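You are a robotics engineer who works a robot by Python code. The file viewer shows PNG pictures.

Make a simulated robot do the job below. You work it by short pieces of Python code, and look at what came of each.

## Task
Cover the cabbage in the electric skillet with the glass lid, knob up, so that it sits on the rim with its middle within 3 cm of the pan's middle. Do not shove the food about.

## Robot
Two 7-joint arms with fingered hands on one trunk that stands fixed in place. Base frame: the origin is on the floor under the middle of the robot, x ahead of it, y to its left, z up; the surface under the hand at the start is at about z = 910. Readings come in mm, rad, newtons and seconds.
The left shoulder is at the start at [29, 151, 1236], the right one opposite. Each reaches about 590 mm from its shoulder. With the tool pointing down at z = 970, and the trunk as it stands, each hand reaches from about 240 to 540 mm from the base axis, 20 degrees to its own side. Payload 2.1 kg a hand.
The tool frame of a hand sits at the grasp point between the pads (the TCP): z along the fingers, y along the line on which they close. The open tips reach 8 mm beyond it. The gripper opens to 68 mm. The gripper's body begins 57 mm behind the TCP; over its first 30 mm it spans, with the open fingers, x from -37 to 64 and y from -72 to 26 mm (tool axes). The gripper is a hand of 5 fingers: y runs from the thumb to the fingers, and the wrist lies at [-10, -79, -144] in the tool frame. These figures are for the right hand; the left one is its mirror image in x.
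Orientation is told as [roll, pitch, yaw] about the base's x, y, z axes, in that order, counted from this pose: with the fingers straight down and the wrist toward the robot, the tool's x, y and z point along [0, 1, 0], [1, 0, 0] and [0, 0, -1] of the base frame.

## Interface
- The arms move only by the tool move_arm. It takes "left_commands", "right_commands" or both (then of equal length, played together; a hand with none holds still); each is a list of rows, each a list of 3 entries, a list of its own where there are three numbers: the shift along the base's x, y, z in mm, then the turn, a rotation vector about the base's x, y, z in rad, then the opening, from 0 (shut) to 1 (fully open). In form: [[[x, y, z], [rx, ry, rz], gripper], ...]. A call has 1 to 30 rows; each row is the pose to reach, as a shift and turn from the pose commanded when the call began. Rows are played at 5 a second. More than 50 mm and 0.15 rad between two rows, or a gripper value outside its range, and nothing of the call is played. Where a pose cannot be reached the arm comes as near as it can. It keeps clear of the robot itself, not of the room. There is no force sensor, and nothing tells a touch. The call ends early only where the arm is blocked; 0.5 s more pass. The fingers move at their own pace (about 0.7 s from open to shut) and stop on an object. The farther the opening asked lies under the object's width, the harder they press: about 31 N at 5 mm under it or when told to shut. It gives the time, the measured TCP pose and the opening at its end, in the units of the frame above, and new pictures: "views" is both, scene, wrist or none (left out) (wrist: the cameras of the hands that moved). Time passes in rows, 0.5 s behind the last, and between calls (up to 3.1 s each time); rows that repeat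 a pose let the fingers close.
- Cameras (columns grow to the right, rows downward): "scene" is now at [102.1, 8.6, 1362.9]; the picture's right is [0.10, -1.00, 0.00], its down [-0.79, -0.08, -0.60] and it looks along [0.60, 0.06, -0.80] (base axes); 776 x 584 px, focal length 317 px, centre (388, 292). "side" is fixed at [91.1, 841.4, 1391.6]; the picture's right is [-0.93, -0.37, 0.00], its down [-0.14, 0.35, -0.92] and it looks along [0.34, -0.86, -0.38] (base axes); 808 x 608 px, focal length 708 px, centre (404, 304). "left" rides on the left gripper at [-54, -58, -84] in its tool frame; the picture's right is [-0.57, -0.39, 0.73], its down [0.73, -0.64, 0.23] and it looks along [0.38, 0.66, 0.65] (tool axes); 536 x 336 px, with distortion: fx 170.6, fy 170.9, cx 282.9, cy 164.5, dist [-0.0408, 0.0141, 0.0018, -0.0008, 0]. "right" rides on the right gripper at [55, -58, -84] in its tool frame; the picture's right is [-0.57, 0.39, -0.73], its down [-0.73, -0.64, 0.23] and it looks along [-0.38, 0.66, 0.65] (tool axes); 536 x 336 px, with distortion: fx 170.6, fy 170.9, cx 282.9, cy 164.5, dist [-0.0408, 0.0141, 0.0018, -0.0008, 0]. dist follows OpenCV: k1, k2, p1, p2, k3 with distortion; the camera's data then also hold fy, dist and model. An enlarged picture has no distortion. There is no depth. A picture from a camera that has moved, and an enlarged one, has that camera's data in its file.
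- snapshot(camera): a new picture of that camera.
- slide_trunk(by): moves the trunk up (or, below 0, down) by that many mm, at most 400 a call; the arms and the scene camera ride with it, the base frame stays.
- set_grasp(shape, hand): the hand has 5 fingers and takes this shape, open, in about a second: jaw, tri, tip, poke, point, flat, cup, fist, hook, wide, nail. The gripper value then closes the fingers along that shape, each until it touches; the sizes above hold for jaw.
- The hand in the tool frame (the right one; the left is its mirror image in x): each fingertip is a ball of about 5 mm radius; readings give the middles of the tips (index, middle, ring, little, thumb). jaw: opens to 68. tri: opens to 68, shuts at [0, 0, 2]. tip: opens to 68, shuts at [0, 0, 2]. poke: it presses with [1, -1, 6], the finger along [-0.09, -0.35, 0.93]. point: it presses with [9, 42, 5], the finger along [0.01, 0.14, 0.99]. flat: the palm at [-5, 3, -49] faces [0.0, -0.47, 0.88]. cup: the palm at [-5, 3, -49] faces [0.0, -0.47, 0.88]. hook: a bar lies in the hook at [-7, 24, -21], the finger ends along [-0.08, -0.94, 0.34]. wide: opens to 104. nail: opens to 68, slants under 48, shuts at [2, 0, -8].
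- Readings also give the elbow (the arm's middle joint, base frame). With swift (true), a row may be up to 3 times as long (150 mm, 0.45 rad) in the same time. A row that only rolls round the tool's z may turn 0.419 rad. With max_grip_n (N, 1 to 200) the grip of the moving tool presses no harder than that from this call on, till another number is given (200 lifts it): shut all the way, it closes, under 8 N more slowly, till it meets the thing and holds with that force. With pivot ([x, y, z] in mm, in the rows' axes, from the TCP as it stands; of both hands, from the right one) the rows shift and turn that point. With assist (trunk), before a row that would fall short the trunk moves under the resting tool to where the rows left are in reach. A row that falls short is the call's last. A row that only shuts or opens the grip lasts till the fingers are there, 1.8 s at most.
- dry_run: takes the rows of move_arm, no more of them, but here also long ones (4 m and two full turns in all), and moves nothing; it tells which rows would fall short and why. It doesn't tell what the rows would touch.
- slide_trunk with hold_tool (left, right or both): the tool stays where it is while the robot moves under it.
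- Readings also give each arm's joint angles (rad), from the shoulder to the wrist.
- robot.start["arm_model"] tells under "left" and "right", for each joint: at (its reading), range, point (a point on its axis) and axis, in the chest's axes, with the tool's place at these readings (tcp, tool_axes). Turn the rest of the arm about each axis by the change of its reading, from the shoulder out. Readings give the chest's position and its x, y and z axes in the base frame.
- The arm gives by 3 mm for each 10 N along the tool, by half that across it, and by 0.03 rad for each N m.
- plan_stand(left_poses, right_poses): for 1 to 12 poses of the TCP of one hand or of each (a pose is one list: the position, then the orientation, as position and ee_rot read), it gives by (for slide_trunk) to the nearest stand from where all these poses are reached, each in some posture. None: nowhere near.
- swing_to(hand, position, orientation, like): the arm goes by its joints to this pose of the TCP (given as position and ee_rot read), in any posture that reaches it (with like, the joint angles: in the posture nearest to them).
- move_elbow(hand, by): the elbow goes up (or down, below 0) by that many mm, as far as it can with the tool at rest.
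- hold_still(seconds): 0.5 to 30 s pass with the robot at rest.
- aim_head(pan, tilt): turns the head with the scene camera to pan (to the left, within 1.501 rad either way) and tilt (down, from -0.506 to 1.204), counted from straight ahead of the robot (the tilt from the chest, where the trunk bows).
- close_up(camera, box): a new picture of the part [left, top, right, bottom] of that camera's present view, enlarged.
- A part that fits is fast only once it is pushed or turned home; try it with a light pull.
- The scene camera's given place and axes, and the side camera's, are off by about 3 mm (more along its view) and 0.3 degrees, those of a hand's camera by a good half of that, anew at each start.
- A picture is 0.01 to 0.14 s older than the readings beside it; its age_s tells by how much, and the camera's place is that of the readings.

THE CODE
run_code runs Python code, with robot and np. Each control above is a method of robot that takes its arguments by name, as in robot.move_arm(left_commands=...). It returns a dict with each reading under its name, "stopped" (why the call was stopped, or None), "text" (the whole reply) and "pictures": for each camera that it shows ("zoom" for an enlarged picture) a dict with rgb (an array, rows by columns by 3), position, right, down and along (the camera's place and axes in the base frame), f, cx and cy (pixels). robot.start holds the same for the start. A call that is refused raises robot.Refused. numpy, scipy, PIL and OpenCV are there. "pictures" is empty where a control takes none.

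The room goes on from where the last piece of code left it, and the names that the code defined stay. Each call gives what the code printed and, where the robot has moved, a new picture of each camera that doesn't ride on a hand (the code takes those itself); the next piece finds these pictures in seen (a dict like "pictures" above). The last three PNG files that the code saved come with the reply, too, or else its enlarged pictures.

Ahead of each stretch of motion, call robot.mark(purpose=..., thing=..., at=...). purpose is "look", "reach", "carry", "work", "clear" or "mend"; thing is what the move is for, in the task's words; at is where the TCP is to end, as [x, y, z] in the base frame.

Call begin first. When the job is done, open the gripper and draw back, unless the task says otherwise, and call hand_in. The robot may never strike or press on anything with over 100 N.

Request:
begin()

```text
The code runs in /workdir/runs/start0.
clock: 0.0
left_position: [337.2, 244.3, 1248.7]
left_ee_rot: [-0.001, 0.003, 0.0]
left_opening: 67.7
left_shape: jaw
left_fingertips: [[-4.5, 37.5, 1.7], [6.4, 39.2, 3.5], [17.8, 38.5, -0.1], [28.0, 36.4, -11.9], [0.3, -39.8, 0.3]]
left_joint angles: [1.367, 0.976, -0.408, 1.862, 1.201, -2.018, 0.524]
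left_elbow: [161.9, 326.5, 1225.9]
right_position: [409.3, -71.8, 1200.1]
right_ee_rot: [-0.003, 0.002, 0.001]
right_opening: 67.7
right_shape: jaw
right_fingertips: [[4.0, 37.6, 2.7], [-6.8, 39.3, 2.9], [-18.5, 39.2, -0.2], [-28.6, 38.0, -12.6], [0.0, -39.7, 1.1]]
right_joint angles: [1.51, 0.436, -0.916, 1.651, 0.902, -1.84, 0.892]
right_elbow: [235.1, -224.0, 1231.3]
trunk travel left (down, up): [-475.0, 429.0]
chest position: [13.7, 0.5, 1236.9]
chest axes: [[0.9991, -0.0002, -0.0434], [0.0002, 1.0, -0.001], [0.0434, 0.001, 0.9991]]
head pan, tilt: [0.098, 0.918]
at 0 s; pictures: scene, side
```

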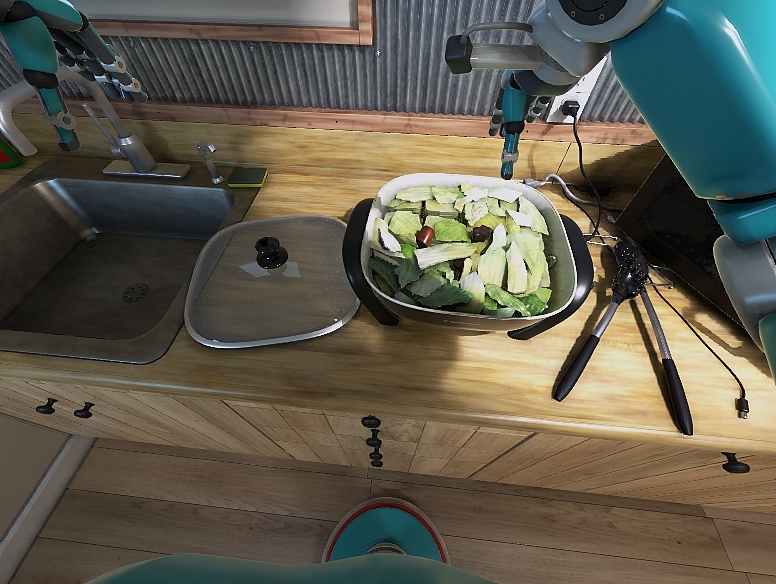

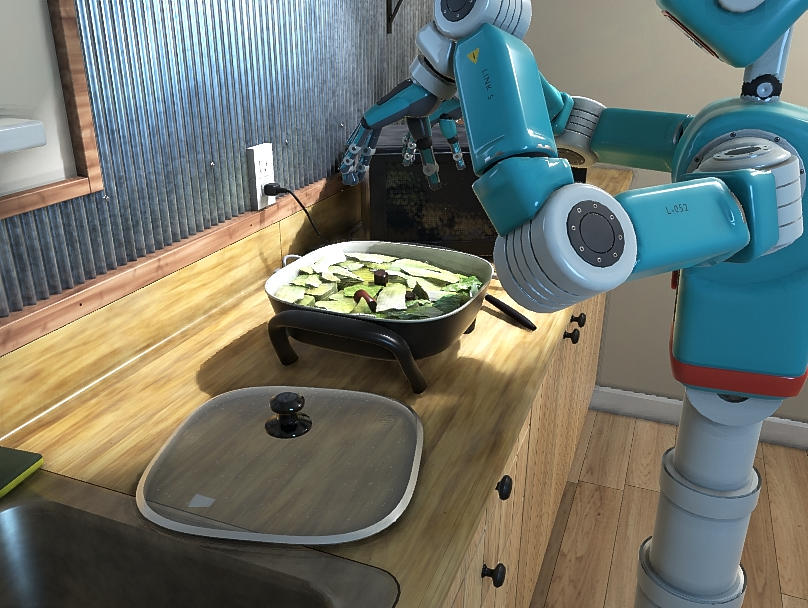

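```python
import pickle
print(robot.start.keys())
for k,v in robot.start['pictures'].items():
    print(k,{a:b for a,b in v.items() if a!='rgb'})
print(robot.start['arm_model'])
Z={}
Z['s_lid']=robot.close_up(camera='scene',box=[170,195,380,365])['pictures']['zoom']
Z['s_pan']=robot.close_up(camera='scene',box=[330,150,610,360])['pictures']['zoom']
Z['d_lid']=robot.close_up(camera='side',box=[120,350,440,570])['pictures']['zoom']
for k,v in Z.items():
    print(k,v['rgb'].shape,{a:b for a,b in v.items() if a!='rgb'})
```

```text
dict_keys(['stopped', 'text', 'clock', 'left_position', 'left_ee_rot', 'left_opening', 'left_shape', 'left_fingertips', 'left_joint angles', 'left_elbow', 'right_position', 'right_ee_rot', 'right_opening', 'right_shape', 'right_fingertips', 'right_joint angles', 'right_elbow', 'trunk travel left (down, up)', 'chest position', 'chest axes', 'head pan, tilt', 'pictures', 'arm_model'])
scene {'position': array([ 102.1,    8.6, 1362.9]), 'right': array([ 9.810e-02, -9.952e-01,  6.000e-04]), 'down': array([-0.7932, -0.0785, -0.6039]), 'along': array([ 0.601 ,  0.0588, -0.7971]), 'f': 317.1, 'cx': 388.0, 'cy': 292.0, 'age_s': 0.037}
right {'position': array([ 350.4,  -17.3, 1283.5]), 'right': array([ 0.3877, -0.5665,  0.7273]), 'down': array([-0.6412, -0.7325, -0.2288]), 'along': array([ 0.6623, -0.3776, -0.6471]), 'f': 170.6, 'cx': 282.9, 'cy': 164.5, 'fy': 170.9, 'dist': array([-0.0408,  0.0141,  0.0018, -0.0008,  0.    ]), 'model': 'radial', 'age_s': 0.022}
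left {'position': array([ 277.1,  189.5, 1333.5]), 'right': array([-0.3878, -0.5669, -0.7268]), 'down': array([-0.6412,  0.7324, -0.2291]), 'along': array([ 0.6622,  0.3772, -0.6474]), 'f': 170.6, 'cx': 282.9, 'cy': 164.5, 'fy': 170.9, 'dist': array([-0.0408,  0.0141,  0.0018, -0.0008,  0.    ]), 'model': 'radial', 'age_s': 0.043}
side {'position': array([  91.1,  841.4, 1391.6]), 'right': array([-0.9297, -0.3682,  0.    ]), 'down': array([-0.1403,  0.3543, -0.9246]), 'along': array([ 0.3404, -0.8596, -0.3811]), 'f': 707.8, 'cx': 404.0, 'cy': 304.0, 'age_s': 0.053}
{'left': {'at': [1.36694, 0.97599, -0.40893, 1.86209, 1.20061, -2.01743, 0.5236], 'range': [[-1.15192, 2.96706], [-0.40143, 2.56563], [-2.56563, 2.56563], [0.03491, 2.51327], [-2.86234, 2.86234], [-2.00713, 2.00713], [-3.00197, 3.00197]], 'point': [[14.6, 90.4, 0.2], [14.6, 149.6, 0.3], [50.6, 203.9, -7.0], [147.4, 324.9, -2.7], [185.4, 314.2, 54.3], [230.0, 252.2, 168.1], [265.1, 252.3, 125.8]], 'axis': [[0.0, -1.0, -0.001], [0.1982, -0.001, 0.9802], [-0.5492, -0.8284, 0.1102], [0.6661, -0.5136, -0.5408], [-0.3256, 0.4521, -0.8304], [-0.3846, -0.8657, -0.3205], [-0.6384, -0.0014, 0.7697]], 'slides': [False, False, False, False, False, False, False], 'tcp': [315.9, 242.6, 28.1], 'tool_axes': [[-0.0003, 1.0, 0.0016], [0.9989, 0.0002, 0.0466], [0.0466, 0.0016, -0.9989]]}, 'right': {'at': [1.51023, 0.43633, -0.91612, 1.65073, 0.90234, -1.84045, 0.89169], 'range': [[-1.15192, 2.96706], [-0.40143, 2.56563], [-2.56563, 2.56563], [0.03491, 2.51327], [-2.86234, 2.86234], [-2.00713, 2.00713], [-3.00197, 3.00197]], 'point': [[14.6, -92.9, 0.0], [14.6, -152.1, 0.0], [73.9, -179.8, -3.4], [221.6, -226.2, 3.7], [264.3, -187.0, 41.8], [304.8, -84.2, 123.0], [339.9, -84.2, 80.6]], 'axis': [[0.0, -1.0, -0.001], [-0.0562, 0.001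, -0.9984], [0.9049, -0.4226, -0.0513], [-0.2124, -0.5527, 0.8059], [0.2954, 0.7498, 0.5921], [0.5994, -0.628, 0.4963], [0.6384, 0.001, -0.7697]], 'slides': [False, False, False, False, False, False, False], 'tcp': [390.6, -74.2, -17.0], 'tool_axes': [[-0.0007, 1.0, 0.0007], [0.9989, 0.0007, 0.0466], [0.0466, 0.0007, -0.9989]]}}
s_lid (584, 776, 3) {'position': array([ 102.1,    8.6, 1362.9]), 'right': array([ 9.810e-02, -9.952e-01,  6.000e-04]), 'down': array([-0.7932, -0.0785, -0.6039]), 'along': array([ 0.601 ,  0.0588, -0.7971]), 'f': 1089.3, 'cx': 776.2, 'cy': 333.2, 'age_s': 0.037}
s_pan (584, 776, 3) {'position': array([ 102.1,    8.6, 1362.9]), 'right': array([ 9.810e-02, -9.952e-01,  6.000e-04]), 'down': array([-0.7932, -0.0785, -0.6039]), 'along': array([ 0.601 ,  0.0588, -0.7971]), 'f': 878.8, 'cx': 160.7, 'cy': 394.5, 'age_s': 0.037}
d_lid (608, 808, 3) {'position': array([  91.1,  841.4, 1391.6]), 'right': array([-0.9297, -0.3682,  0.    ]), 'down': array([-0.1403,  0.3543, -0.9246]), 'along': array([ 0.3404, -0.8596, -0.3811]), 'f': 1787.2, 'cx': 717.1, 'cy': -89.9, 'age_s': 0.053}
at 0 s; pictures: 002_zoom.png, 003_zoom.png, 004_zoom.png
```

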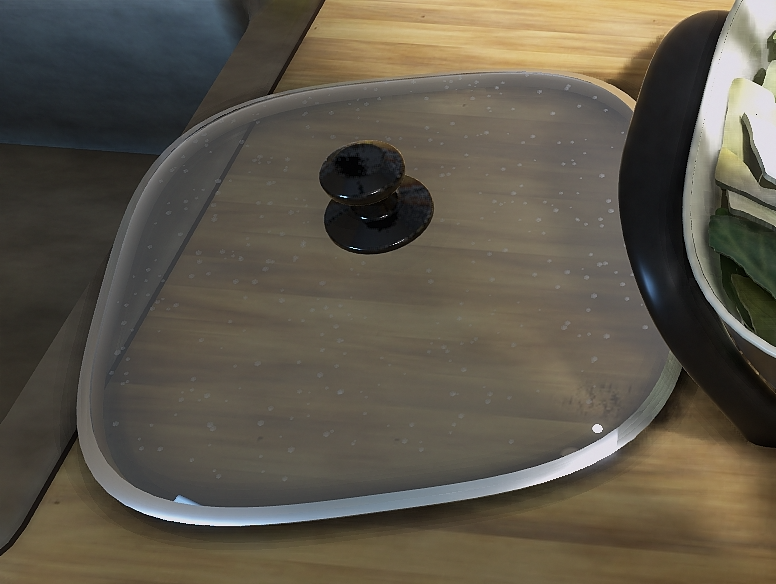

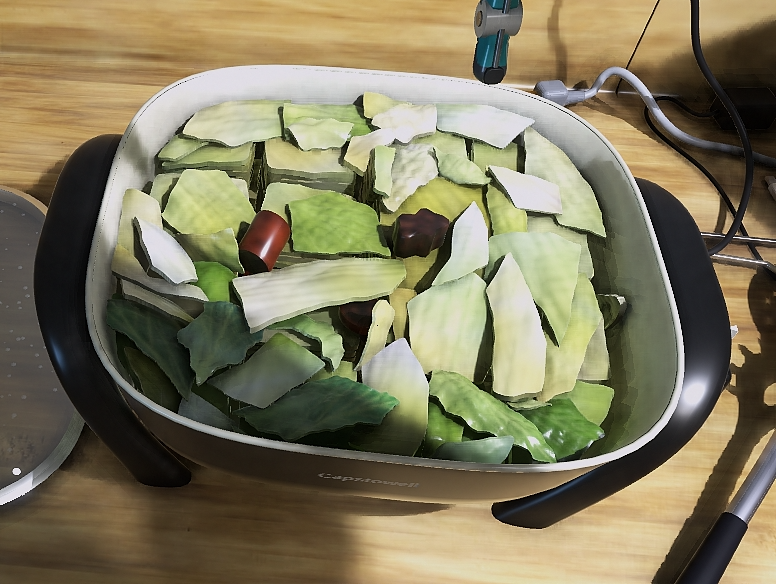

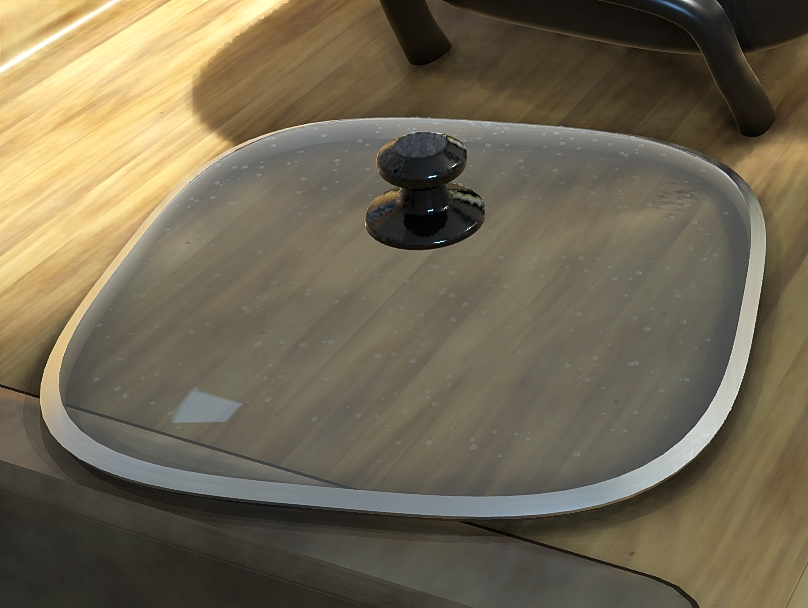

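```python
Z['d_pan']=robot.close_up(camera='side',box=[250,215,520,410])['pictures']['zoom']
Z['d_knob']=robot.close_up(camera='side',box=[225,370,355,460])['pictures']['zoom']
Z['s_knob']=robot.close_up(camera='scene',box=[215,210,335,300])['pictures']['zoom']
for k,v in Z.items():
    print(k,v['rgb'].shape,{a:b for a,b in v.items() if a in('f','cx','cy')})
```

```text
s_lid (584, 776, 3) {'f': 1089.3, 'cx': 776.2, 'cy': 333.2}
s_pan (584, 776, 3) {'f': 878.8, 'cx': 160.7, 'cy': 394.5}
d_lid (608, 808, 3) {'f': 1787.2, 'cx': 717.1, 'cy': -89.9}
d_pan (608, 808, 3) {'f': 2118.2, 'cx': 460.9, 'cy': 278.6}
d_knob (608, 808, 3) {'f': 4399.4, 'cx': 1112.6, 'cy': -385.9}
s_knob (584, 776, 3) {'f': 2050.4, 'cx': 1118.7, 'cy': 531.3}
at 0 s; pictures: 005_zoom.png, 006_zoom.png, 007_zoom.png
```

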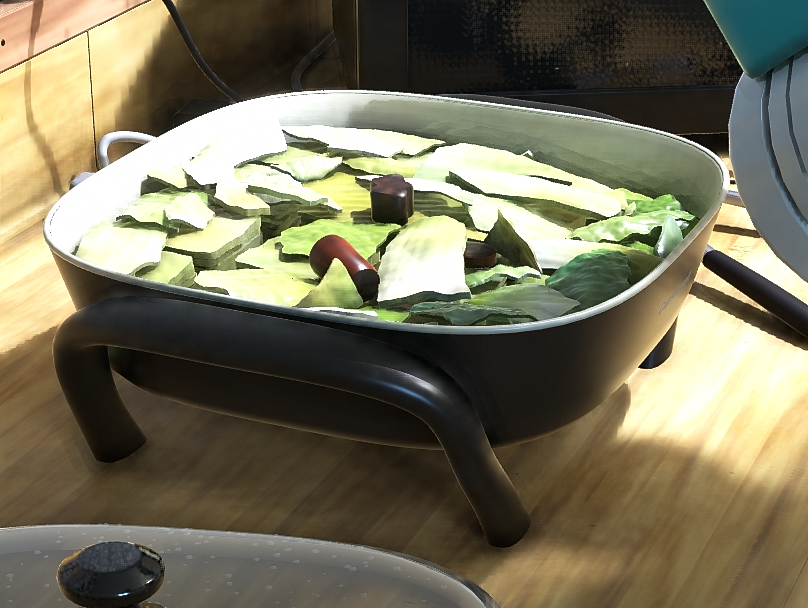

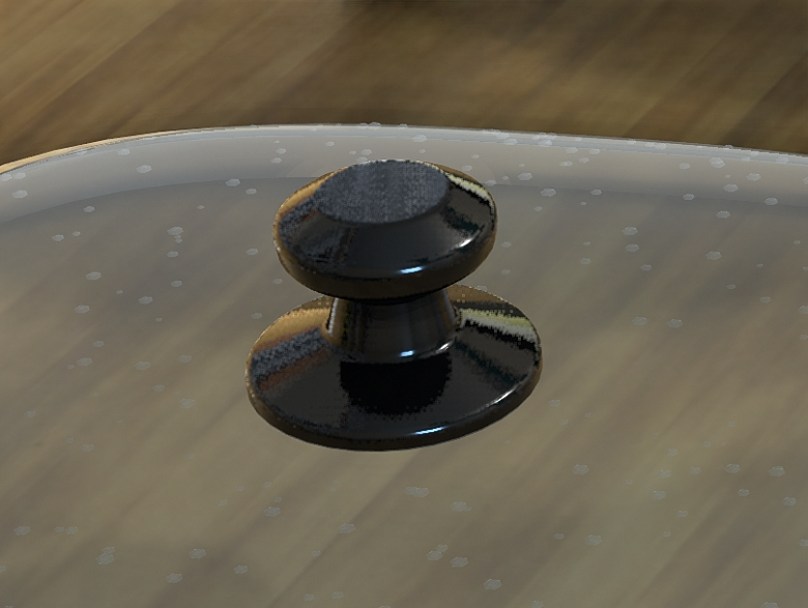

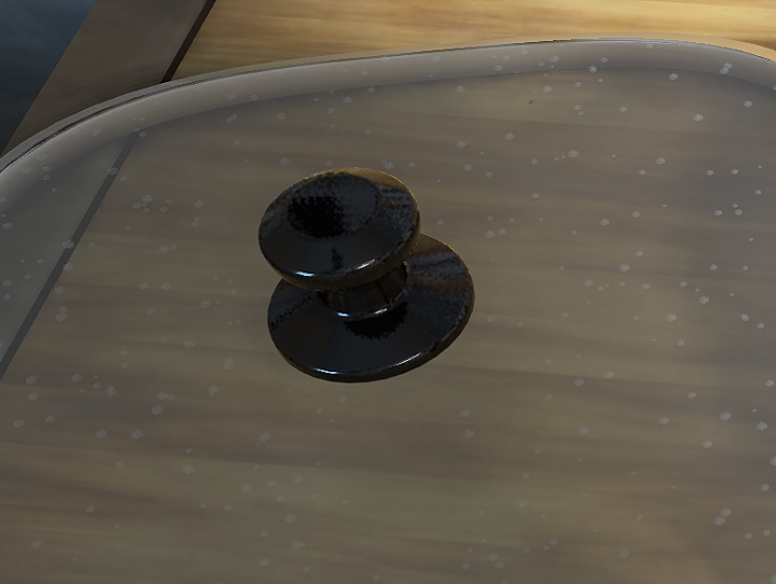

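```python
from PIL import Image, ImageDraw
import cv2
from scipy.optimize import least_squares
def ray(c,u,v):
    d=c['along']+c['right']*(u-c['cx'])/c['f']+c['down']*(v-c['cy'])/c['f']
    return np.array(c['position'],float),d/np.linalg.norm(d)
def onz(c,u,v,z):
    o,d=ray(c,u,v); return o+d*(z-o[2])/d[2]
def proj(c,P):
    q=np.atleast_2d(P)-c['position']
    M=np.linalg.inv(np.array([c['right'],c['down'],c['along']]).T)
    q=q@M.T
    return np.c_[c['cx']+c['f']*q[:,0]/q[:,2],c['cy']+c['f']*q[:,1]/q[:,2]]
def tri(*rs):
    A=np.zeros((3,3));b=np.zeros(3)
    for o,d in rs:
        M=np.eye(3)-np.outer(d,d);A+=M;b+=M@o
    P=np.linalg.solve(A,b)
    return P,[np.linalg.norm(np.cross(P-o,d)) for o,d in rs]
print('top',tri(ray(Z['d_knob'],384,192),ray(Z['s_knob'],332,204)))
print('head',tri(ray(Z['d_knob'],385,228),ray(Z['s_knob'],339,229)))
print('base',tri(ray(Z['d_knob'],394,367),ray(Z['s_knob'],371,306)))
P,_=tri(ray(Z['d_knob'],385,228),ray(Z['s_knob'],339,229))
dd=(P-Z['d_knob']['position'])@Z['d_knob']['along']
print('head dia',222*dd/4399,'base',296*dd/4399,'neck',115*dd/4399,'top',130*dd/4399)
pan_s=[(300,66),(250,66),(200,72),(160,92),(131,122),(115,160),(100,215),(88,270),(86,310),(95,350),(122,388),(170,418),(250,443),(350,459),(450,468),(540,472),(600,464),(645,443),(675,408),(684,370),(680,320),(665,265),(645,205),(622,160),(590,124),(550,100),(500,85),(440,75),(370,69)]
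pan_d=[(44,230),(52,208),(80,183),(130,153),(180,125),(240,102),(290,92),(340,90),(420,94),(500,103),(580,115),(650,129),(700,145),(725,165),(729,185),(718,210),(690,241),(650,277),(610,304),(560,323),(510,331),(450,332),(380,327),(300,316),(220,303),(150,289),(90,270),(55,251)]
lid_s=[(520,71),(450,74),(380,79),(310,87),(255,100),(205,122),(165,150),(138,190),(115,240),(95,305),(80,370),(77,420),(85,462),(110,497),(150,516),(210,526),(280,524),(360,515),(450,502),(530,487),(590,464),(635,437),(668,402),(682,372),(634,102),(605,82),(565,73)]
lid_d=[(380,118),(320,121),(270,133),(225,154),(185,185),(140,233),(95,288),(60,338),(42,380),(42,415),(62,447),(105,474),(170,492),(260,504),(360,513),(460,518),(540,515),(610,500),(670,473),(712,438),(738,390),(755,325),(764,260),(765,215),(750,183),(720,161),(670,143),(600,130),(520,123),(440,119)]
def sup(P,p):
    cx,cy,a,b,th,n=p
    c,s=np.cos(th),np.sin(th)
    x=(P[:,0]-cx)*c+(P[:,1]-cy)*s;y=-(P[:,0]-cx)*s+(P[:,1]-cy)*c
    r=np.hypot(x,y)
    return r*(1-(np.abs(x/a)**n+np.abs(y/b)**n)**(-1/n))
def fit(sets,p0,z0):
    def res(p):
        return np.concatenate([sup(np.array([onz(c,u,v,p[6]) for u,v in pts]),p[:6]) for c,pts in sets])
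    r=least_squares(res,list(p0)+[z0]);return r.x,np.std(r.fun)
np.set_printoptions(precision=3,suppress=True,linewidth=160)
pan,e=fit([(Z['s_pan'],pan_s),(Z['d_pan'],pan_d)],[430,-80,140,140,0,4],1010);print('pan',pan,e)
lid,e=fit([(Z['s_lid'],lid_s),(Z['d_lid'],lid_d)],[430,230,140,140,0.1,4],915);print('lid',lid,e)
for nm,c,pts,p in[('pan s',Z['s_pan'],pan_s,pan),('pan d',Z['d_pan'],pan_d,pan),('lid s',Z['s_lid'],lid_s,lid),('lid d',Z['d_lid'],lid_d,lid)]:
    P=np.array([onz(c,u,v,p[6]) for u,v in pts]);r=least_squares(lambda q:sup(P,q),p[:6]);print(nm,r.x,np.std(r.fun))
```

```text
top (array([466.36910653, 247.42901309, 994.08497961]), [np.float64(0.867951322802812), np.float64(0.8679513228028702)])
head (array([465.99038566, 247.81028307, 986.41258693]), [np.float64(1.514924155688968), np.float64(1.5149241556891284)])
base (array([466.09069042, 247.93432523, 957.35646981]), [np.float64(1.5238994959337597), np.float64(1.5238994959337704)])
head dia 39.98318060863784 base 53.31090747818378 neck 20.712007972943024 top 23.413574230283416
pan [ 486.307  -74.497  155.724  155.908   -0.032    3.275 1026.569] 2.179434235044175
lid [465.027 247.416 151.205 151.385   0.244   3.349 922.282] 2.143790133182583
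pan s [483.854 -74.431 156.286 154.821  -0.029   3.317] 0.47860440559994355
pan d [488.872 -74.609 155.196 157.047  -0.033   3.224] 1.3591706626339273
lid s [462.886 247.255 151.743 152.507   0.246   3.344] 0.8891023502046049
lid d [467.511 247.507 150.376 150.684   0.244   3.328] 0.7746022818071328
at 0 s; pictures: none, as the robot has not moved
```

```python
S=robot.start['pictures']['scene'];D=robot.start['pictures']['side']
def outline(p,z=None,n=200):
    cx,cy,a,b,th,m=p[:6]
    t=np.linspace(0,2*np.pi,n);r=(np.abs(np.cos(t)/a)**m+np.abs(np.sin(t)/b)**m)**(-1/m)
    return np.c_[cx+r*np.cos(t+th),cy+r*np.sin(t+th),np.full(n,p[6] if z is None else z)]
L=outline(lid);print('lid min y',L[L[:,1].argmin()], 'max x',L[L[:,0].argmax()])
print('leg near',tri(ray(Z['d_pan'],508,540),ray(Z['s_pan'],170,482)))
print('leg far',onz(Z['d_pan'],120,452,910))
for z in(980,990,1000,1010):
    print(z,[onz(Z['s_pan'],u,v,z).round() for u,v in[(35,270),(45,205),(70,160),(42,330),(70,400)]])
for y in(100,110,120,130):
    o,d=ray(Z['d_pan'],250,335);print(o+d*(y-o[1])/d[1])
print('microwave',onz(S,617,224,915),onz(S,776,365,915))
for u,v in[(372,150),(585,170),(372,240)]:
    o,d=ray(D,u,v);print([ (o+d*(y-o[1])/d[1]).round() for y in(-300,-400,-500)])
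for nm,box in[('scene',[0,0,200,160]),('side',[320,40,500,200])]:
    Z['h'+nm]=robot.close_up(camera=nm,box=box)['pictures']['zoom']
Image.fromarray(np.vstack([robot.start['pictures']['left']['rgb'],robot.start['pictures']['right']['rgb']])).save('w.png')
Image.fromarray(Z['hscene']['rgb']).save('h1.png');Image.fromarray(Z['hside']['rgb']).save('h2.png')
```

```text
lid min y [420.765  86.608 922.282] max x [625.697 204.553 922.282]
leg near (array([386.261,  30.387, 902.739]), [np.float64(2.8847423846275437), np.float64(2.884742384627662)])
leg far [595.631  28.166 910.   ]
980 [array([478., 123., 980.]), array([538., 127., 980.]), array([585., 118., 980.]), array([431., 110., 980.]), array([382.,  86., 980.])]
990 [array([469., 120., 990.]), array([527., 124., 990.]), array([573., 116., 990.]), array([422., 107., 990.]), array([375.,  84., 990.])]
1000 [array([ 459.,  117., 1000.]), array([ 515.,  121., 1000.]), array([ 560.,  113., 1000.]), array([ 413.,  105., 1000.]), array([ 368.,   82., 1000.])]
1010 [array([ 449.,  114., 1010.]), array([ 504.,  118., 1010.]), array([ 547.,  110., 1010.]), array([ 405.,  102., 1010.]), array([ 360.,   80., 1010.])]
[ 482.285  100.    1021.843]
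[ 477.009  110.    1026.83 ]
[ 471.733  120.    1031.817]
[ 466.456  130.    1036.805]
microwave [ 667.336 -423.124  915.   ] [ 359.921 -554.986  915.   ]
[array([ 603., -300., 1168.]), array([ 648., -400., 1149.]), array([ 693., -500., 1129.])]
[array([ 236., -300., 1161.]), array([ 248., -400., 1141.]), array([ 261., -500., 1121.])]
[array([ 607., -300., 1004.]), array([ 652., -400.,  970.]), array([ 697., -500.,  936.])]
at 0 s; pictures: w.png, h1.png, h2.png
```

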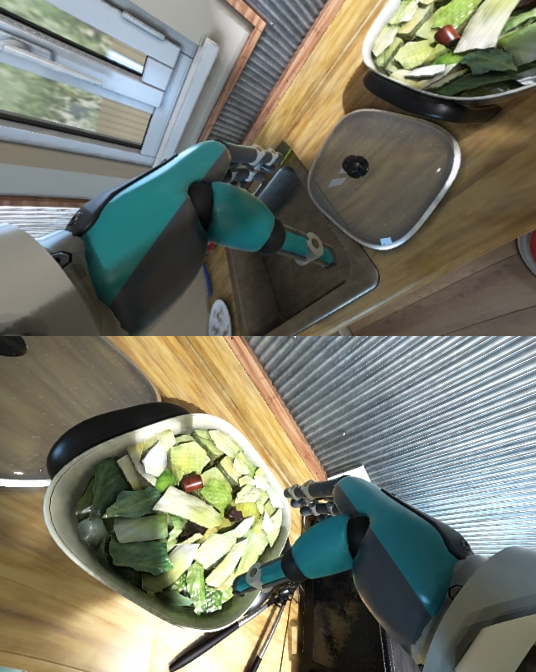

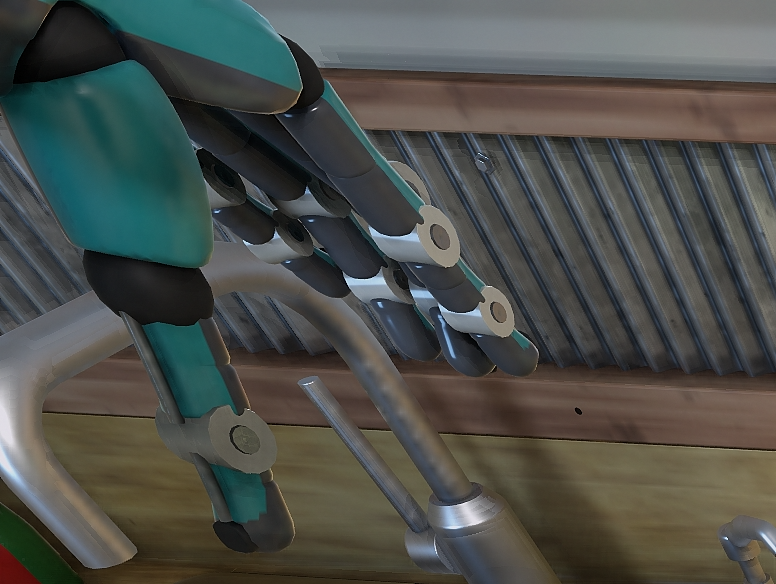

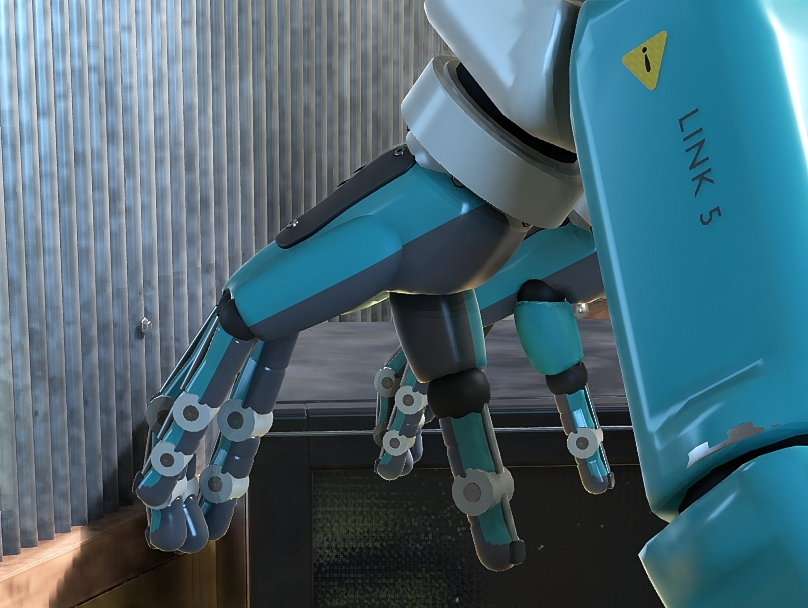

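```python
Z['l0']=robot.close_up(camera='left',box=[290,0,536,260])['pictures']['zoom']
Z['r0']=robot.close_up(camera='right',box=[20,20,330,310])['pictures']['zoom']
def overlay(c,curves,name,pts=()):
    im=Image.fromarray(c['rgb']).convert('RGB');d=ImageDraw.Draw(im)
    for C,col in curves:
        for u,v in proj(c,C): d.ellipse([u-.7,v-.7,u+.7,v+.7],fill=col)
    for P in pts:
        u,v=proj(c,np.array(P,float))[0]; d.line([u-4,v,u+4,v],fill='cyan');d.line([u,v-4,u,v+4],fill='cyan')
    im.save(name)
for k in('l0','r0'):
    print(Z[k]['rgb'].shape,{a:b for a,b in Z[k].items() if a!='rgb'})
    overlay(Z[k],[(outline(pan),'red'),(outline(lid),'blue')],k+'.png',[(466.3,247.5,994),(459,117,1000),(515,121,1000),(413,105,1000)])
print('small tap base',onz(S,217,180,915),'main tap base',onz(S,146,168,915),'sponge',onz(S,247,187,915))
```

```text
(332, 536, 3) {'position': array([ 277.1,  189.5, 1333.5]), 'right': array([-0.388, -0.567, -0.727]), 'down': array([-0.641,  0.732, -0.229]), 'along': array([ 0.662,  0.377, -0.647]), 'f': 211.2, 'cx': 183.2, 'cy': 211.0, 'age_s': 0.043}
(332, 536, 3) {'position': array([ 350.4,  -17.3, 1283.5]), 'right': array([ 0.388, -0.567,  0.727]), 'down': array([-0.641, -0.733, -0.229]), 'along': array([ 0.662, -0.378, -0.647]), 'f': 190.2, 'cx': 317.5, 'cy': 166.2, 'age_s': 0.022}
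small tap base [737.197 486.462 915.   ] main tap base [769.322 685.947 915.   ] sponge [716.915 403.953 915.   ]
at 0 s; pictures: l0.png, r0.png
```

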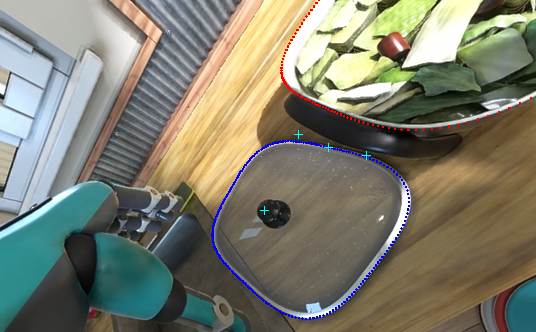

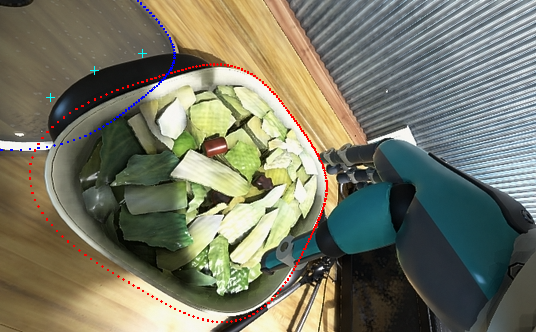

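```python
def projd(c,P):
    if 'dist' not in c: return proj(c,P)
    q=np.atleast_2d(P)-c['position']
    M=np.linalg.inv(np.array([c['right'],c['down'],c['along']]).T)
    q=q@M.T
    K=np.array([[c['f'],0,c['cx']],[0,c['fy'],c['cy']],[0,0,1]])
    return cv2.projectPoints(q.astype(float),np.zeros(3),np.zeros(3),K,np.array(c['dist'],float))[0][:,0]
def rayd(c,u,v):
    if 'dist' not in c: return ray(c,u,v)
    K=np.array([[c['f'],0,c['cx']],[0,c['fy'],c['cy']],[0,0,1]])
    x,y=cv2.undistortPoints(np.array([[[u,v]]],float),K,np.array(c['dist'],float))[0,0]
    d=c['along']+c['right']*x+c['down']*y
    return np.array(c['position'],float),d/np.linalg.norm(d)
def overlay(c,curves,name,pts=(),s=1,box=None):
    im=Image.fromarray(c['rgb']).convert('RGB');im=im.resize((im.width*s,im.height*s),Image.LANCZOS);d=ImageDraw.Draw(im)
    for C,col in curves:
        for u,v in (projd(c,C)+.5)*s-.5: d.ellipse([u-.8,v-.8,u+.8,v+.8],fill=col)
    for P in pts:
        u,v=(projd(c,np.array(P,float))[0]+.5)*s-.5; d.line([u-4,v,u+4,v],fill='cyan');d.line([u,v-4,u,v+4],fill='cyan')
    if box: im=im.crop([b*s for b in box])
    im.save(name)
R0=robot.start['pictures']['right'];L0=robot.start['pictures']['left']
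overlay(R0,[(outline(pan),'red'),(outline(lid),'blue')],'r0.png',s=3,box=[0,0,340,336])
overlay(Z['s_pan'],[(outline(pan),'red'),(outline(lid),'blue')],'sp.png')
overlay(Z['d_pan'],[(outline(pan),'red'),(outline(lid),'blue')],'dp.png')
```

```text
at 0 s; pictures: r0.png, sp.png, dp.png
```

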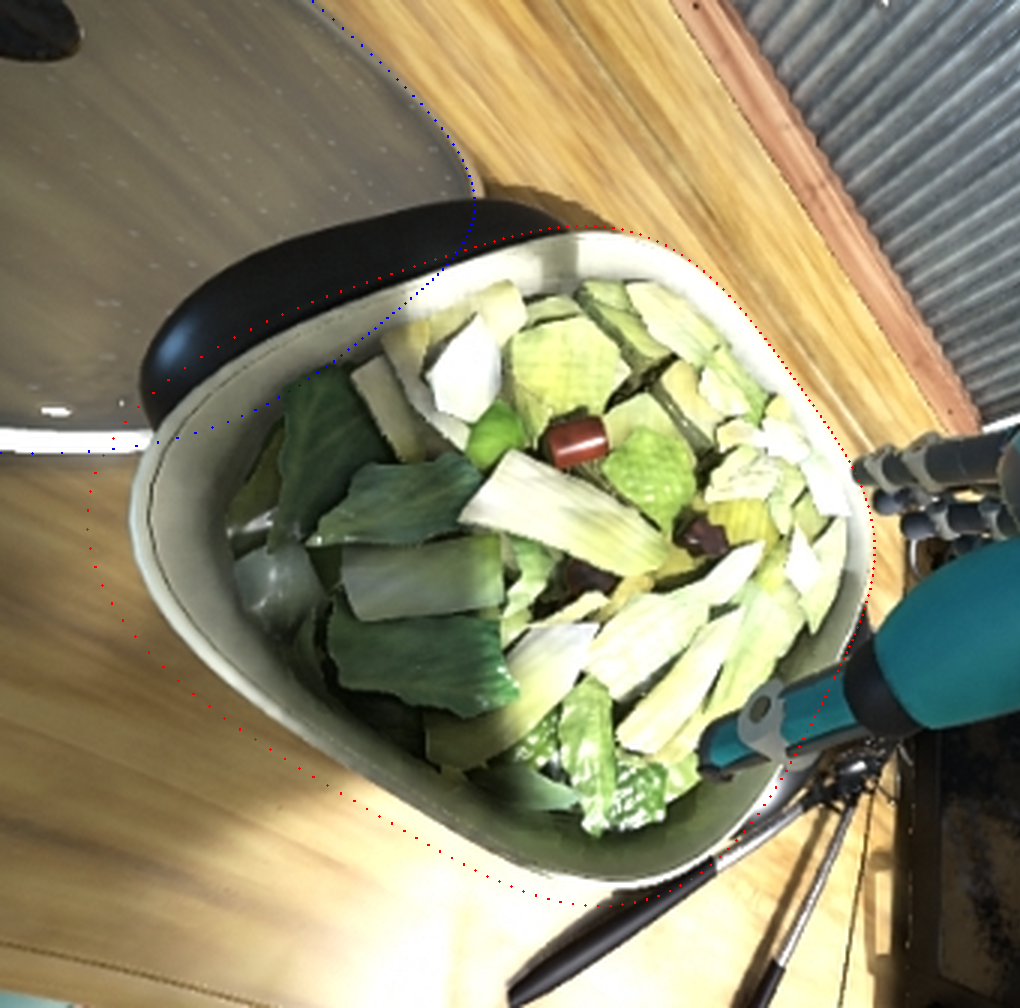

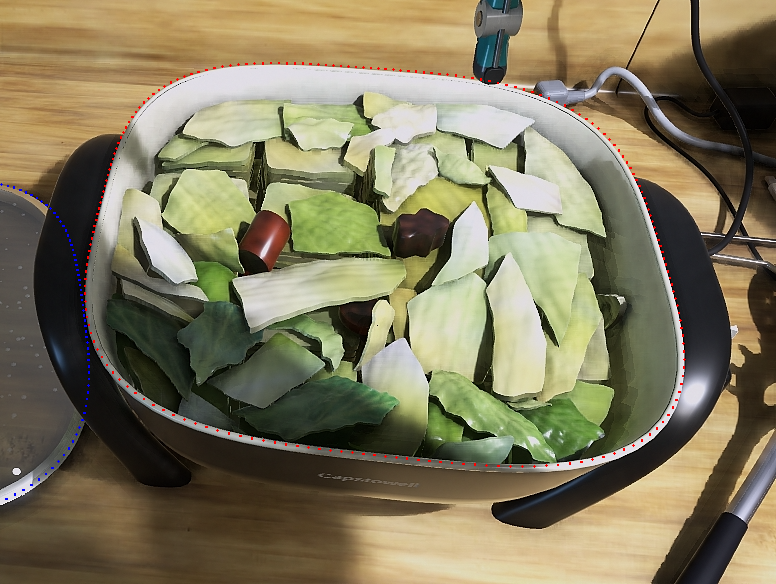

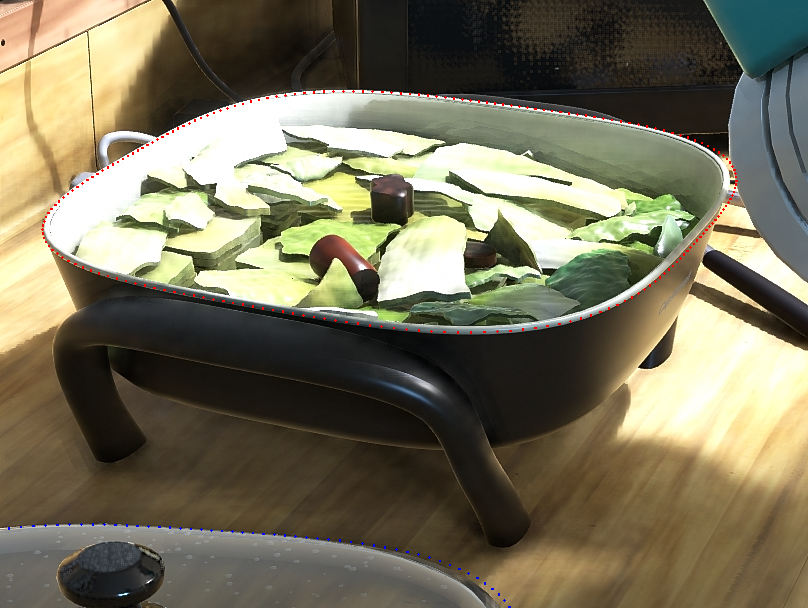

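```python
from scipy.spatial.transform import Rotation as Rot
pan_r=[((u+.5)/3-.5,(v+.5)/3-.5) for u,v in [(128,510),(134,470),(155,432),(200,388),(260,345),(340,305),(430,270),(510,242),(580,230),(640,236),(690,262),(740,322),(790,385),(830,440),(868,520),(872,570),(862,615),(790,790),(745,835),(690,872),(630,888),(570,886),(500,860),(420,812),(340,766),(260,717),(190,655),(145,590)]]
lid_r=[((u+.5)/3-.5,(v+.5)/3-.5) for u,v in [(10,452),(70,453),(130,452),(484,195),(470,150),(430,98),(380,52),(320,3)]]
overlay(L0,[(outline(pan),'red'),(outline(lid),'blue')],'l0.png',s=4,box=[290,0,536,260],pts=[(466.3,247.5,994)])
Image.fromarray(L0['rgb']).resize((536*4,336*4),Image.LANCZOS).crop([290*4,0,536*4,260*4]).save('l1.png')
for z in(1000,1010,1020,1026):
    P=np.array([(lambda o,d:o+d*(z-o[2])/d[2])(*rayd(R0,u,v)) for u,v in pan_r]);r=least_squares(lambda q:sup(P,q),pan[:6]);print(z,'right',r.x,np.std(r.fun))
    for nm,c,pts in[('s',Z['s_pan'],pan_s),('d',Z['d_pan'],pan_d)]:
        P=np.array([onz(c,u,v,z) for u,v in pts]);r=least_squares(lambda q:sup(P,q),pan[:6]);print(z,nm,r.x,np.std(r.fun))
```

```text
1000 right [500.322 -83.296 164.947 171.866   0.002   3.287] 2.354156843419036
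1000 s [514.012 -80.99  168.632 167.051  -0.029   3.317] 0.5164131158326276
1000 d [ 517.824 -141.282  166.492  168.478   -0.033    3.224] 1.4581002672188494
1010 right [495.034 -80.968 159.129 165.804   0.002   3.287] 2.271117801395599
1010 s [502.662 -78.521 163.985 162.448  -0.029   3.317] 0.5021829390246986
1010 d [ 506.928 -116.188  162.24   164.176   -0.033    3.224] 1.4208658375010768
1020 right [489.746 -78.64  153.311 159.742   0.002   3.287] 2.188078759387253
1020 s [491.311 -76.052 159.338 157.845  -0.029   3.317] 0.4879527622394512
1020 d [496.031 -91.094 157.989 159.873  -0.033   3.224] 1.3836314078042955
1026 right [486.573 -77.243 149.82  156.104   0.002   3.287] 2.1382553341944344
1026 s [484.501 -74.571 156.55  155.083  -0.029   3.317] 0.479414656157758
1026 d [489.492 -76.038 155.438 157.292  -0.033   3.224] 1.3612907499553983
at 0 s; pictures: l0.png, l1.png
```

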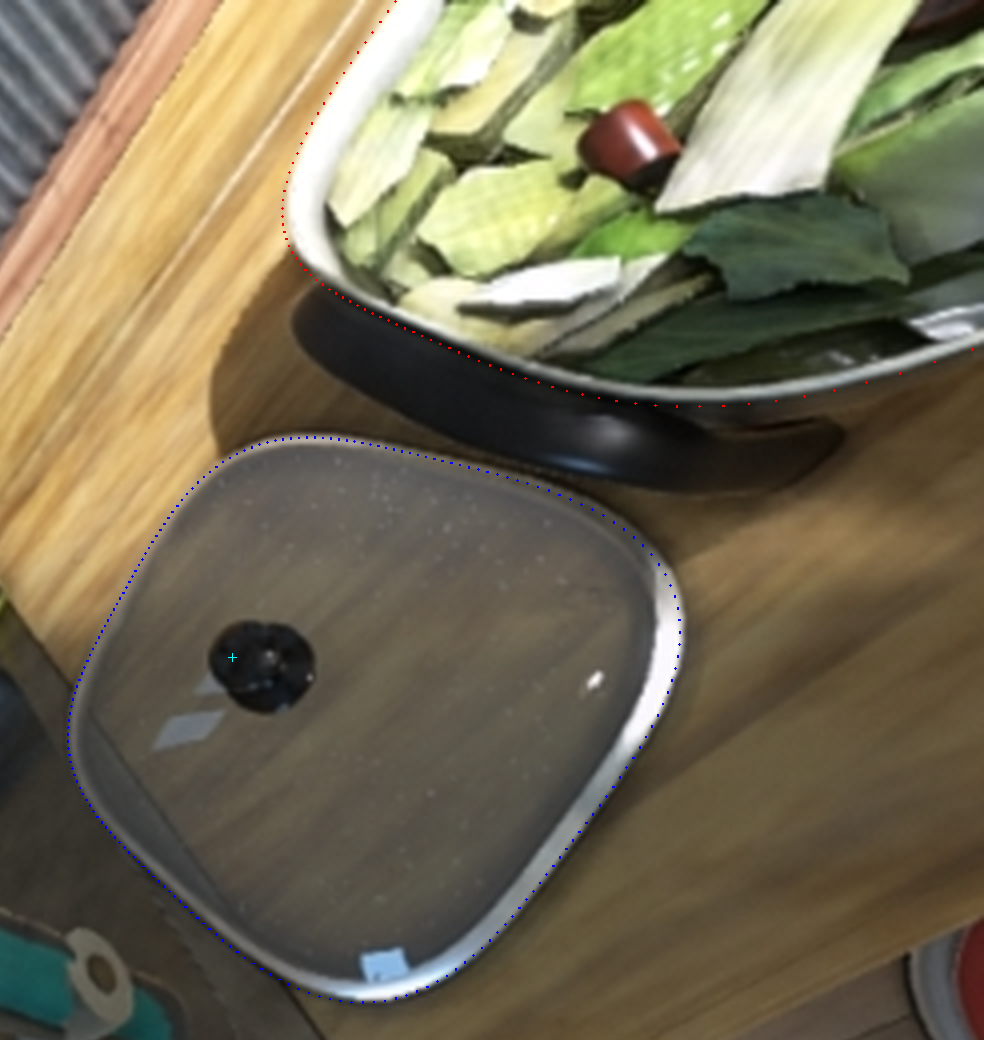

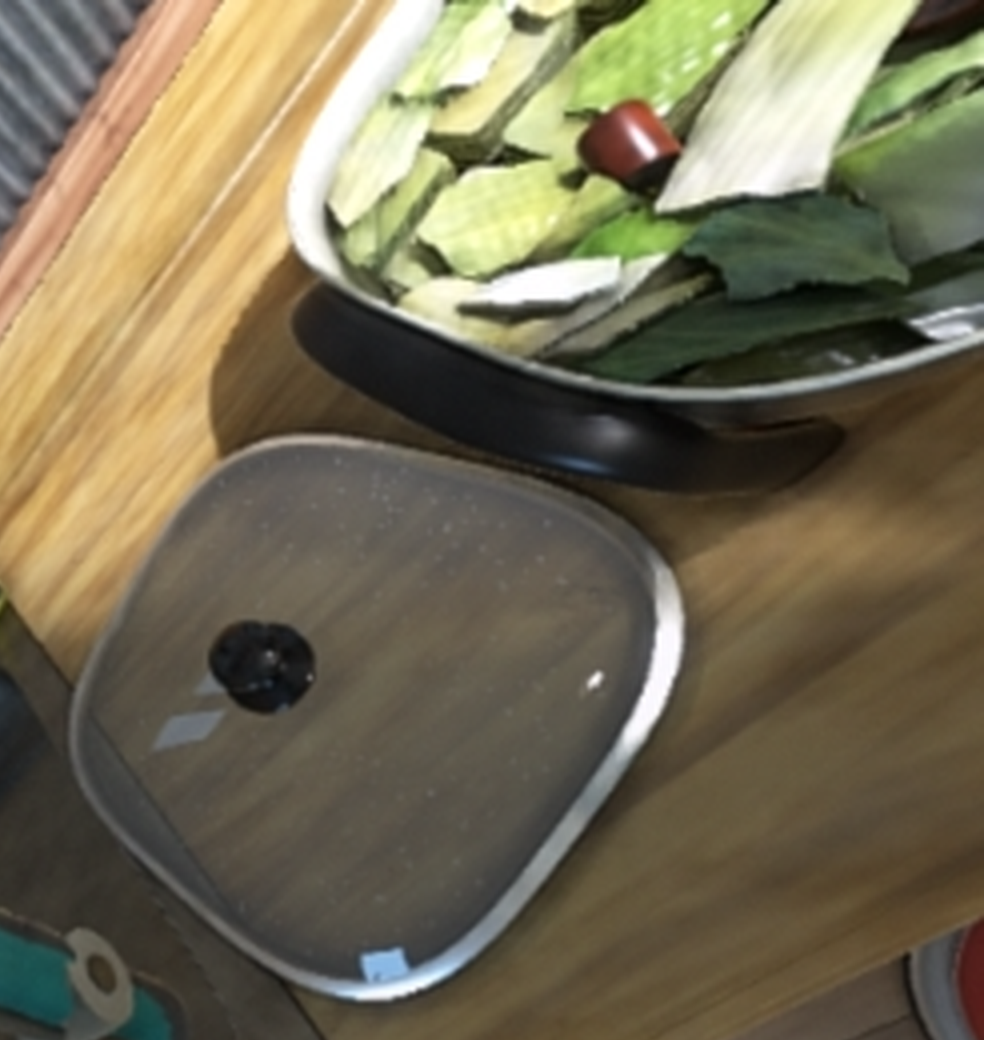

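```python
l0=np.array(robot.start['left_position']);r0=np.array(robot.start['right_position'])
def row(p,base,yaw=0,g=1): return [list(map(float,np.array(p)-base)),[0,0,float(yaw)],g]
for y0 in(0.0,0.14):
    Lr=[row((466,246,1035),l0,y0),row((466,246,979),l0,y0),row((466,295,1010),l0,y0-.05),row((470,295,1130),l0,y0-.15),row((487,-75,1130),l0,y0-.275),row((487,-75,1085),l0,y0-.275),row((450,-40,1190),l0,y0-.275)]
    Rr=[row((375,-280,1210),r0,0)]*len(Lr)
    r=robot.dry_run(left_commands=Lr,right_commands=Rr);print(r['text'])
```

```text
left hand would fall short: row 5, 6 (row 5: the arm is stretched; short by 17.0 mm and 0.0 rad; the last pose is in reach with the trunk moved by 100.0 mm; with assist the robot looks for a place from which the rows are in reach)
left fingertips at the last pose, as now bent (base frame): [[483.0, -55.0, 1188.0], [487.0, -44.0, 1187.0], [490.0, -34.0, 1190.0], [491.0, -24.0, 1202.0], [410.0, -30.0, 1189.0]]
right fingertips at the last pose, as now bent (base frame): [[411.0, -277.0, 1209.0], [412.0, -288.0, 1208.0], [412.0, -299.0, 1211.0], [410.0, -309.0, 1223.0], [334.0, -281.0, 1210.0]]
left hand would fall short: row 5, 6 (row 5: joint 2 at its end (1 is at the shoulder); short by 20.0 mm and 0.0 rad; the last pose is in reach with the trunk moved by 100.0 mm; with assist the robot looks for a place from which the rows are in reach)
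left fingertips at the last pose, as now bent (base frame): [[485.0, -50.0, 1188.0], [487.0, -39.0, 1187.0], [489.0, -28.0, 1190.0], [488.0, -18.0, 1202.0], [409.0, -35.0, 1189.0]]
right fingertips at the last pose, as now bent (base frame): [[411.0, -277.0, 1209.0], [412.0, -288.0, 1208.0], [412.0, -299.0, 1211.0], [410.0, -309.0, 1223.0], [334.0, -281.0, 1210.0]]
at 0 s; pictures: scene, side
```

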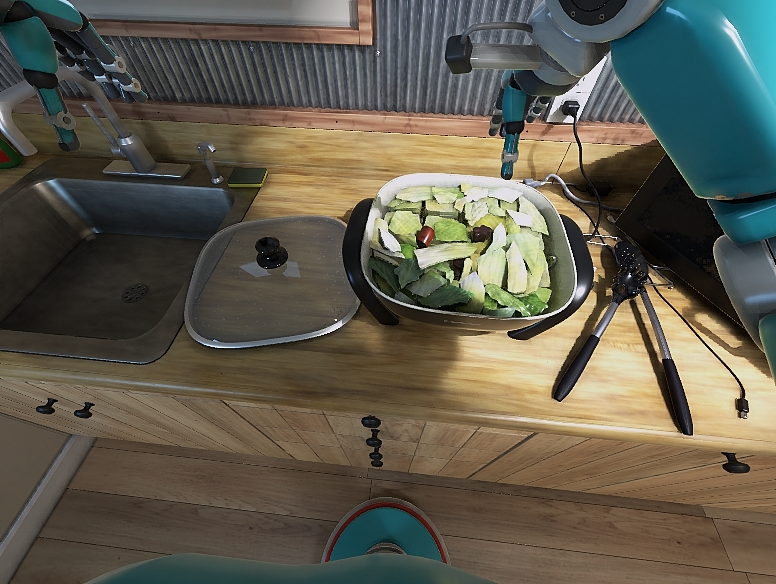

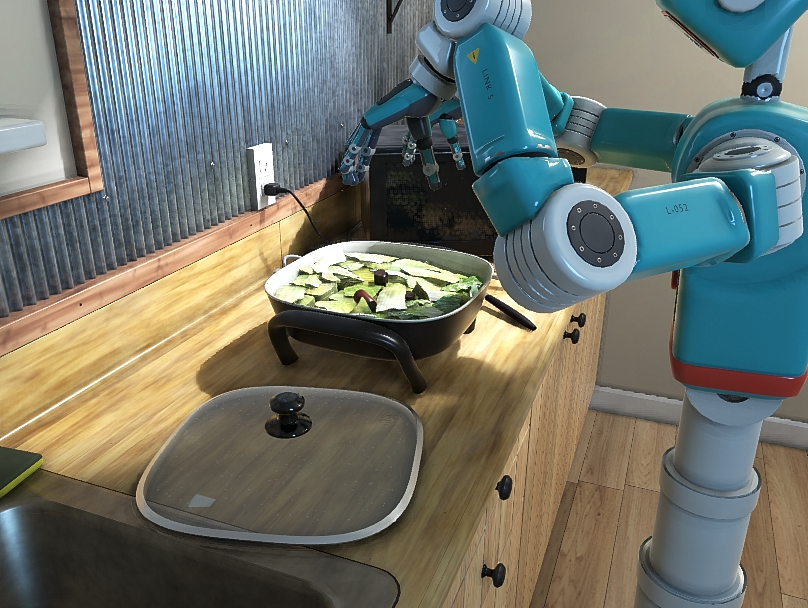

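```python
AM=robot.start['arm_model']
def fk(q,side='left',cp=None,ca=None):
    m=AM[side];R=np.eye(3);t=np.zeros(3);pts=[]
    for i in range(7):
        a=np.array(m['axis'][i]);a/=np.linalg.norm(a);p=np.array(m['point'][i])
        pts.append(R@p+t)
        Ri=Rot.from_rotvec(a*(q[i]-m['at'][i])).as_matrix()
        t=R@(p-Ri@p)+t;R=R@Ri
    C=np.array(robot.start['chest axes'] if ca is None else ca).T;c=np.array(robot.start['chest position'] if cp is None else cp)
    return C@(R@np.array(m['tcp'])+t)+c, C@R@np.array(m['tool_axes']).T,[C@p+c for p in pts]
T0=np.array([[0,1,0],[1,0,0],[0,0,-1.]]).T
def Rrpy(r,p,y): return Rot.from_euler('xyz',[r,p,y]).as_matrix()
print(fk(AM['left']['at'])[:2])
rng=np.array(AM['left']['range'])
def ik(P,R,q0=None,mar=0.05):
    q0=np.clip(AM['left']['at'] if q0 is None else q0,rng[:,0]+mar+1e-3,rng[:,1]-mar-1e-3)
    def res(q):
        p,r,_=fk(q);return np.r_[p-P,200*Rot.from_matrix(r@(R@T0).T).as_rotvec(),0.05*(q-q0)]
    s=least_squares(res,q0,bounds=(rng[:,0]+mar,rng[:,1]-mar));return s.x,np.linalg.norm(s.fun[:6])
for yaw in(-0.3,-0.5,-0.7,-0.9,-1.1):
  for pit in(0,-0.1,-0.2):
    q,e=ik(np.array([487,-75,1090]),Rrpy(0,pit,yaw));q2,e2=ik(np.array([466,247,979]),Rrpy(0,pit,yaw+.275))
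    print(yaw,pit,q.round(2),round(e,1),'|',q2.round(2),round(e2,1))
for yaw in(-0.3,-0.6,-0.9):
    print(yaw,robot.plan_stand(left_poses=[[466,247,979,0,0,yaw+.275],[487,-75,1130,0,0,yaw],[487,-75,1085,0,0,yaw]])['text'])
```

```text
(array([ 330.584,  243.065, 1251.022]), array([[-0.   ,  1.   ,  0.003],
       [ 1.   ,  0.   ,  0.001],
       [ 0.001,  0.003, -1.   ]]))
-0.3 0 [ 1.64 -0.35 -1.87  0.24  1.66 -0.89  0.36] 6.5 | [ 0.92  0.63 -0.7   1.02  0.82 -0.96  0.13] 0.0
-0.3 -0.1 [ 1.41 -0.24 -0.98  0.57  0.61 -1.04  0.46] 0.0 | [ 0.83  0.68 -0.67  1.13  0.77 -0.86  0.2 ] 0.0
-0.3 -0.2 [ 1.32 -0.14 -1.01  0.83  0.5  -1.05  0.59] 0.0 | [ 0.75  0.71 -0.64  1.22  0.71 -0.76  0.26] 0.0
-0.5 0 [ 1.6  -0.31 -1.59  0.24  1.54 -0.89  0.07] 7.5 | [ 0.94  0.61 -0.64  0.91  0.99 -0.96 -0.23] 0.0
-0.5 -0.1 [ 1.41 -0.22 -0.91  0.53  0.75 -0.99  0.16] 0.0 | [ 0.85  0.66 -0.61  1.02  1.   -0.86 -0.21] 0.0
-0.5 -0.2 [ 1.31 -0.11 -0.94  0.81  0.66 -0.97  0.29] 0.0 | [ 0.77  0.69 -0.57  1.11  1.02 -0.75 -0.2 ] 0.0
-0.7 0 [ 1.51 -0.31 -0.84  0.24  0.96 -0.98 -0.25] 11.5 | [ 1.    0.55 -0.57  0.73  1.12 -1.01 -0.62] 0.0
-0.7 -0.1 [ 1.54 -0.27 -1.27  0.24  1.43 -0.85 -0.27] 0.9 | [ 0.9   0.6  -0.51  0.85  1.17 -0.94 -0.63] 0.0
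-0.7 -0.2 [ 1.32 -0.12 -0.85  0.7   0.86 -0.93 -0.09] 0.0 | [ 0.81  0.62 -0.43  0.93  1.22 -0.87 -0.68] 0.0
-0.9 0 [ 1.57 -0.25 -1.36  0.24  1.63 -0.95 -0.5 ] 18.0 | [ 1.2   0.4  -0.28  0.24  1.01 -1.08 -1.15] 0.5
-0.9 -0.1 [ 1.51 -0.25 -0.93  0.24  1.27 -0.94 -0.57] 8.7 | [ 1.04  0.5  -0.42  0.52  1.26 -1.06 -1.07] 0.0
-0.9 -0.2 [ 1.47 -0.25 -0.78  0.24  1.21 -0.89 -0.65] 0.1 | [ 0.95  0.53 -0.33  0.61  1.32 -1.03 -1.12] 0.0
-1.1 0 [ 1.56 -0.23 -1.28  0.24  1.67 -1.01 -0.74] 26.7 | [ 1.2   0.4  -0.19  0.24  0.97 -1.18 -1.34] 12.0
-1.1 -0.1 [ 1.54 -0.21 -1.29  0.24  1.78 -0.95 -0.81] 19.1 | [ 1.24  0.51 -1.09  0.24  1.97 -1.06 -1.41] 10.3
-1.1 -0.2 [ 1.5  -0.19 -1.12  0.24  1.7  -0.93 -0.9 ] 12.2 | [ 1.2   0.53 -1.05  0.24  2.08 -1.06 -1.5 ] 9.6
-0.3 by: None
-0.6 by: None
-0.9 by: None
at 0 s; pictures: scene, side
```

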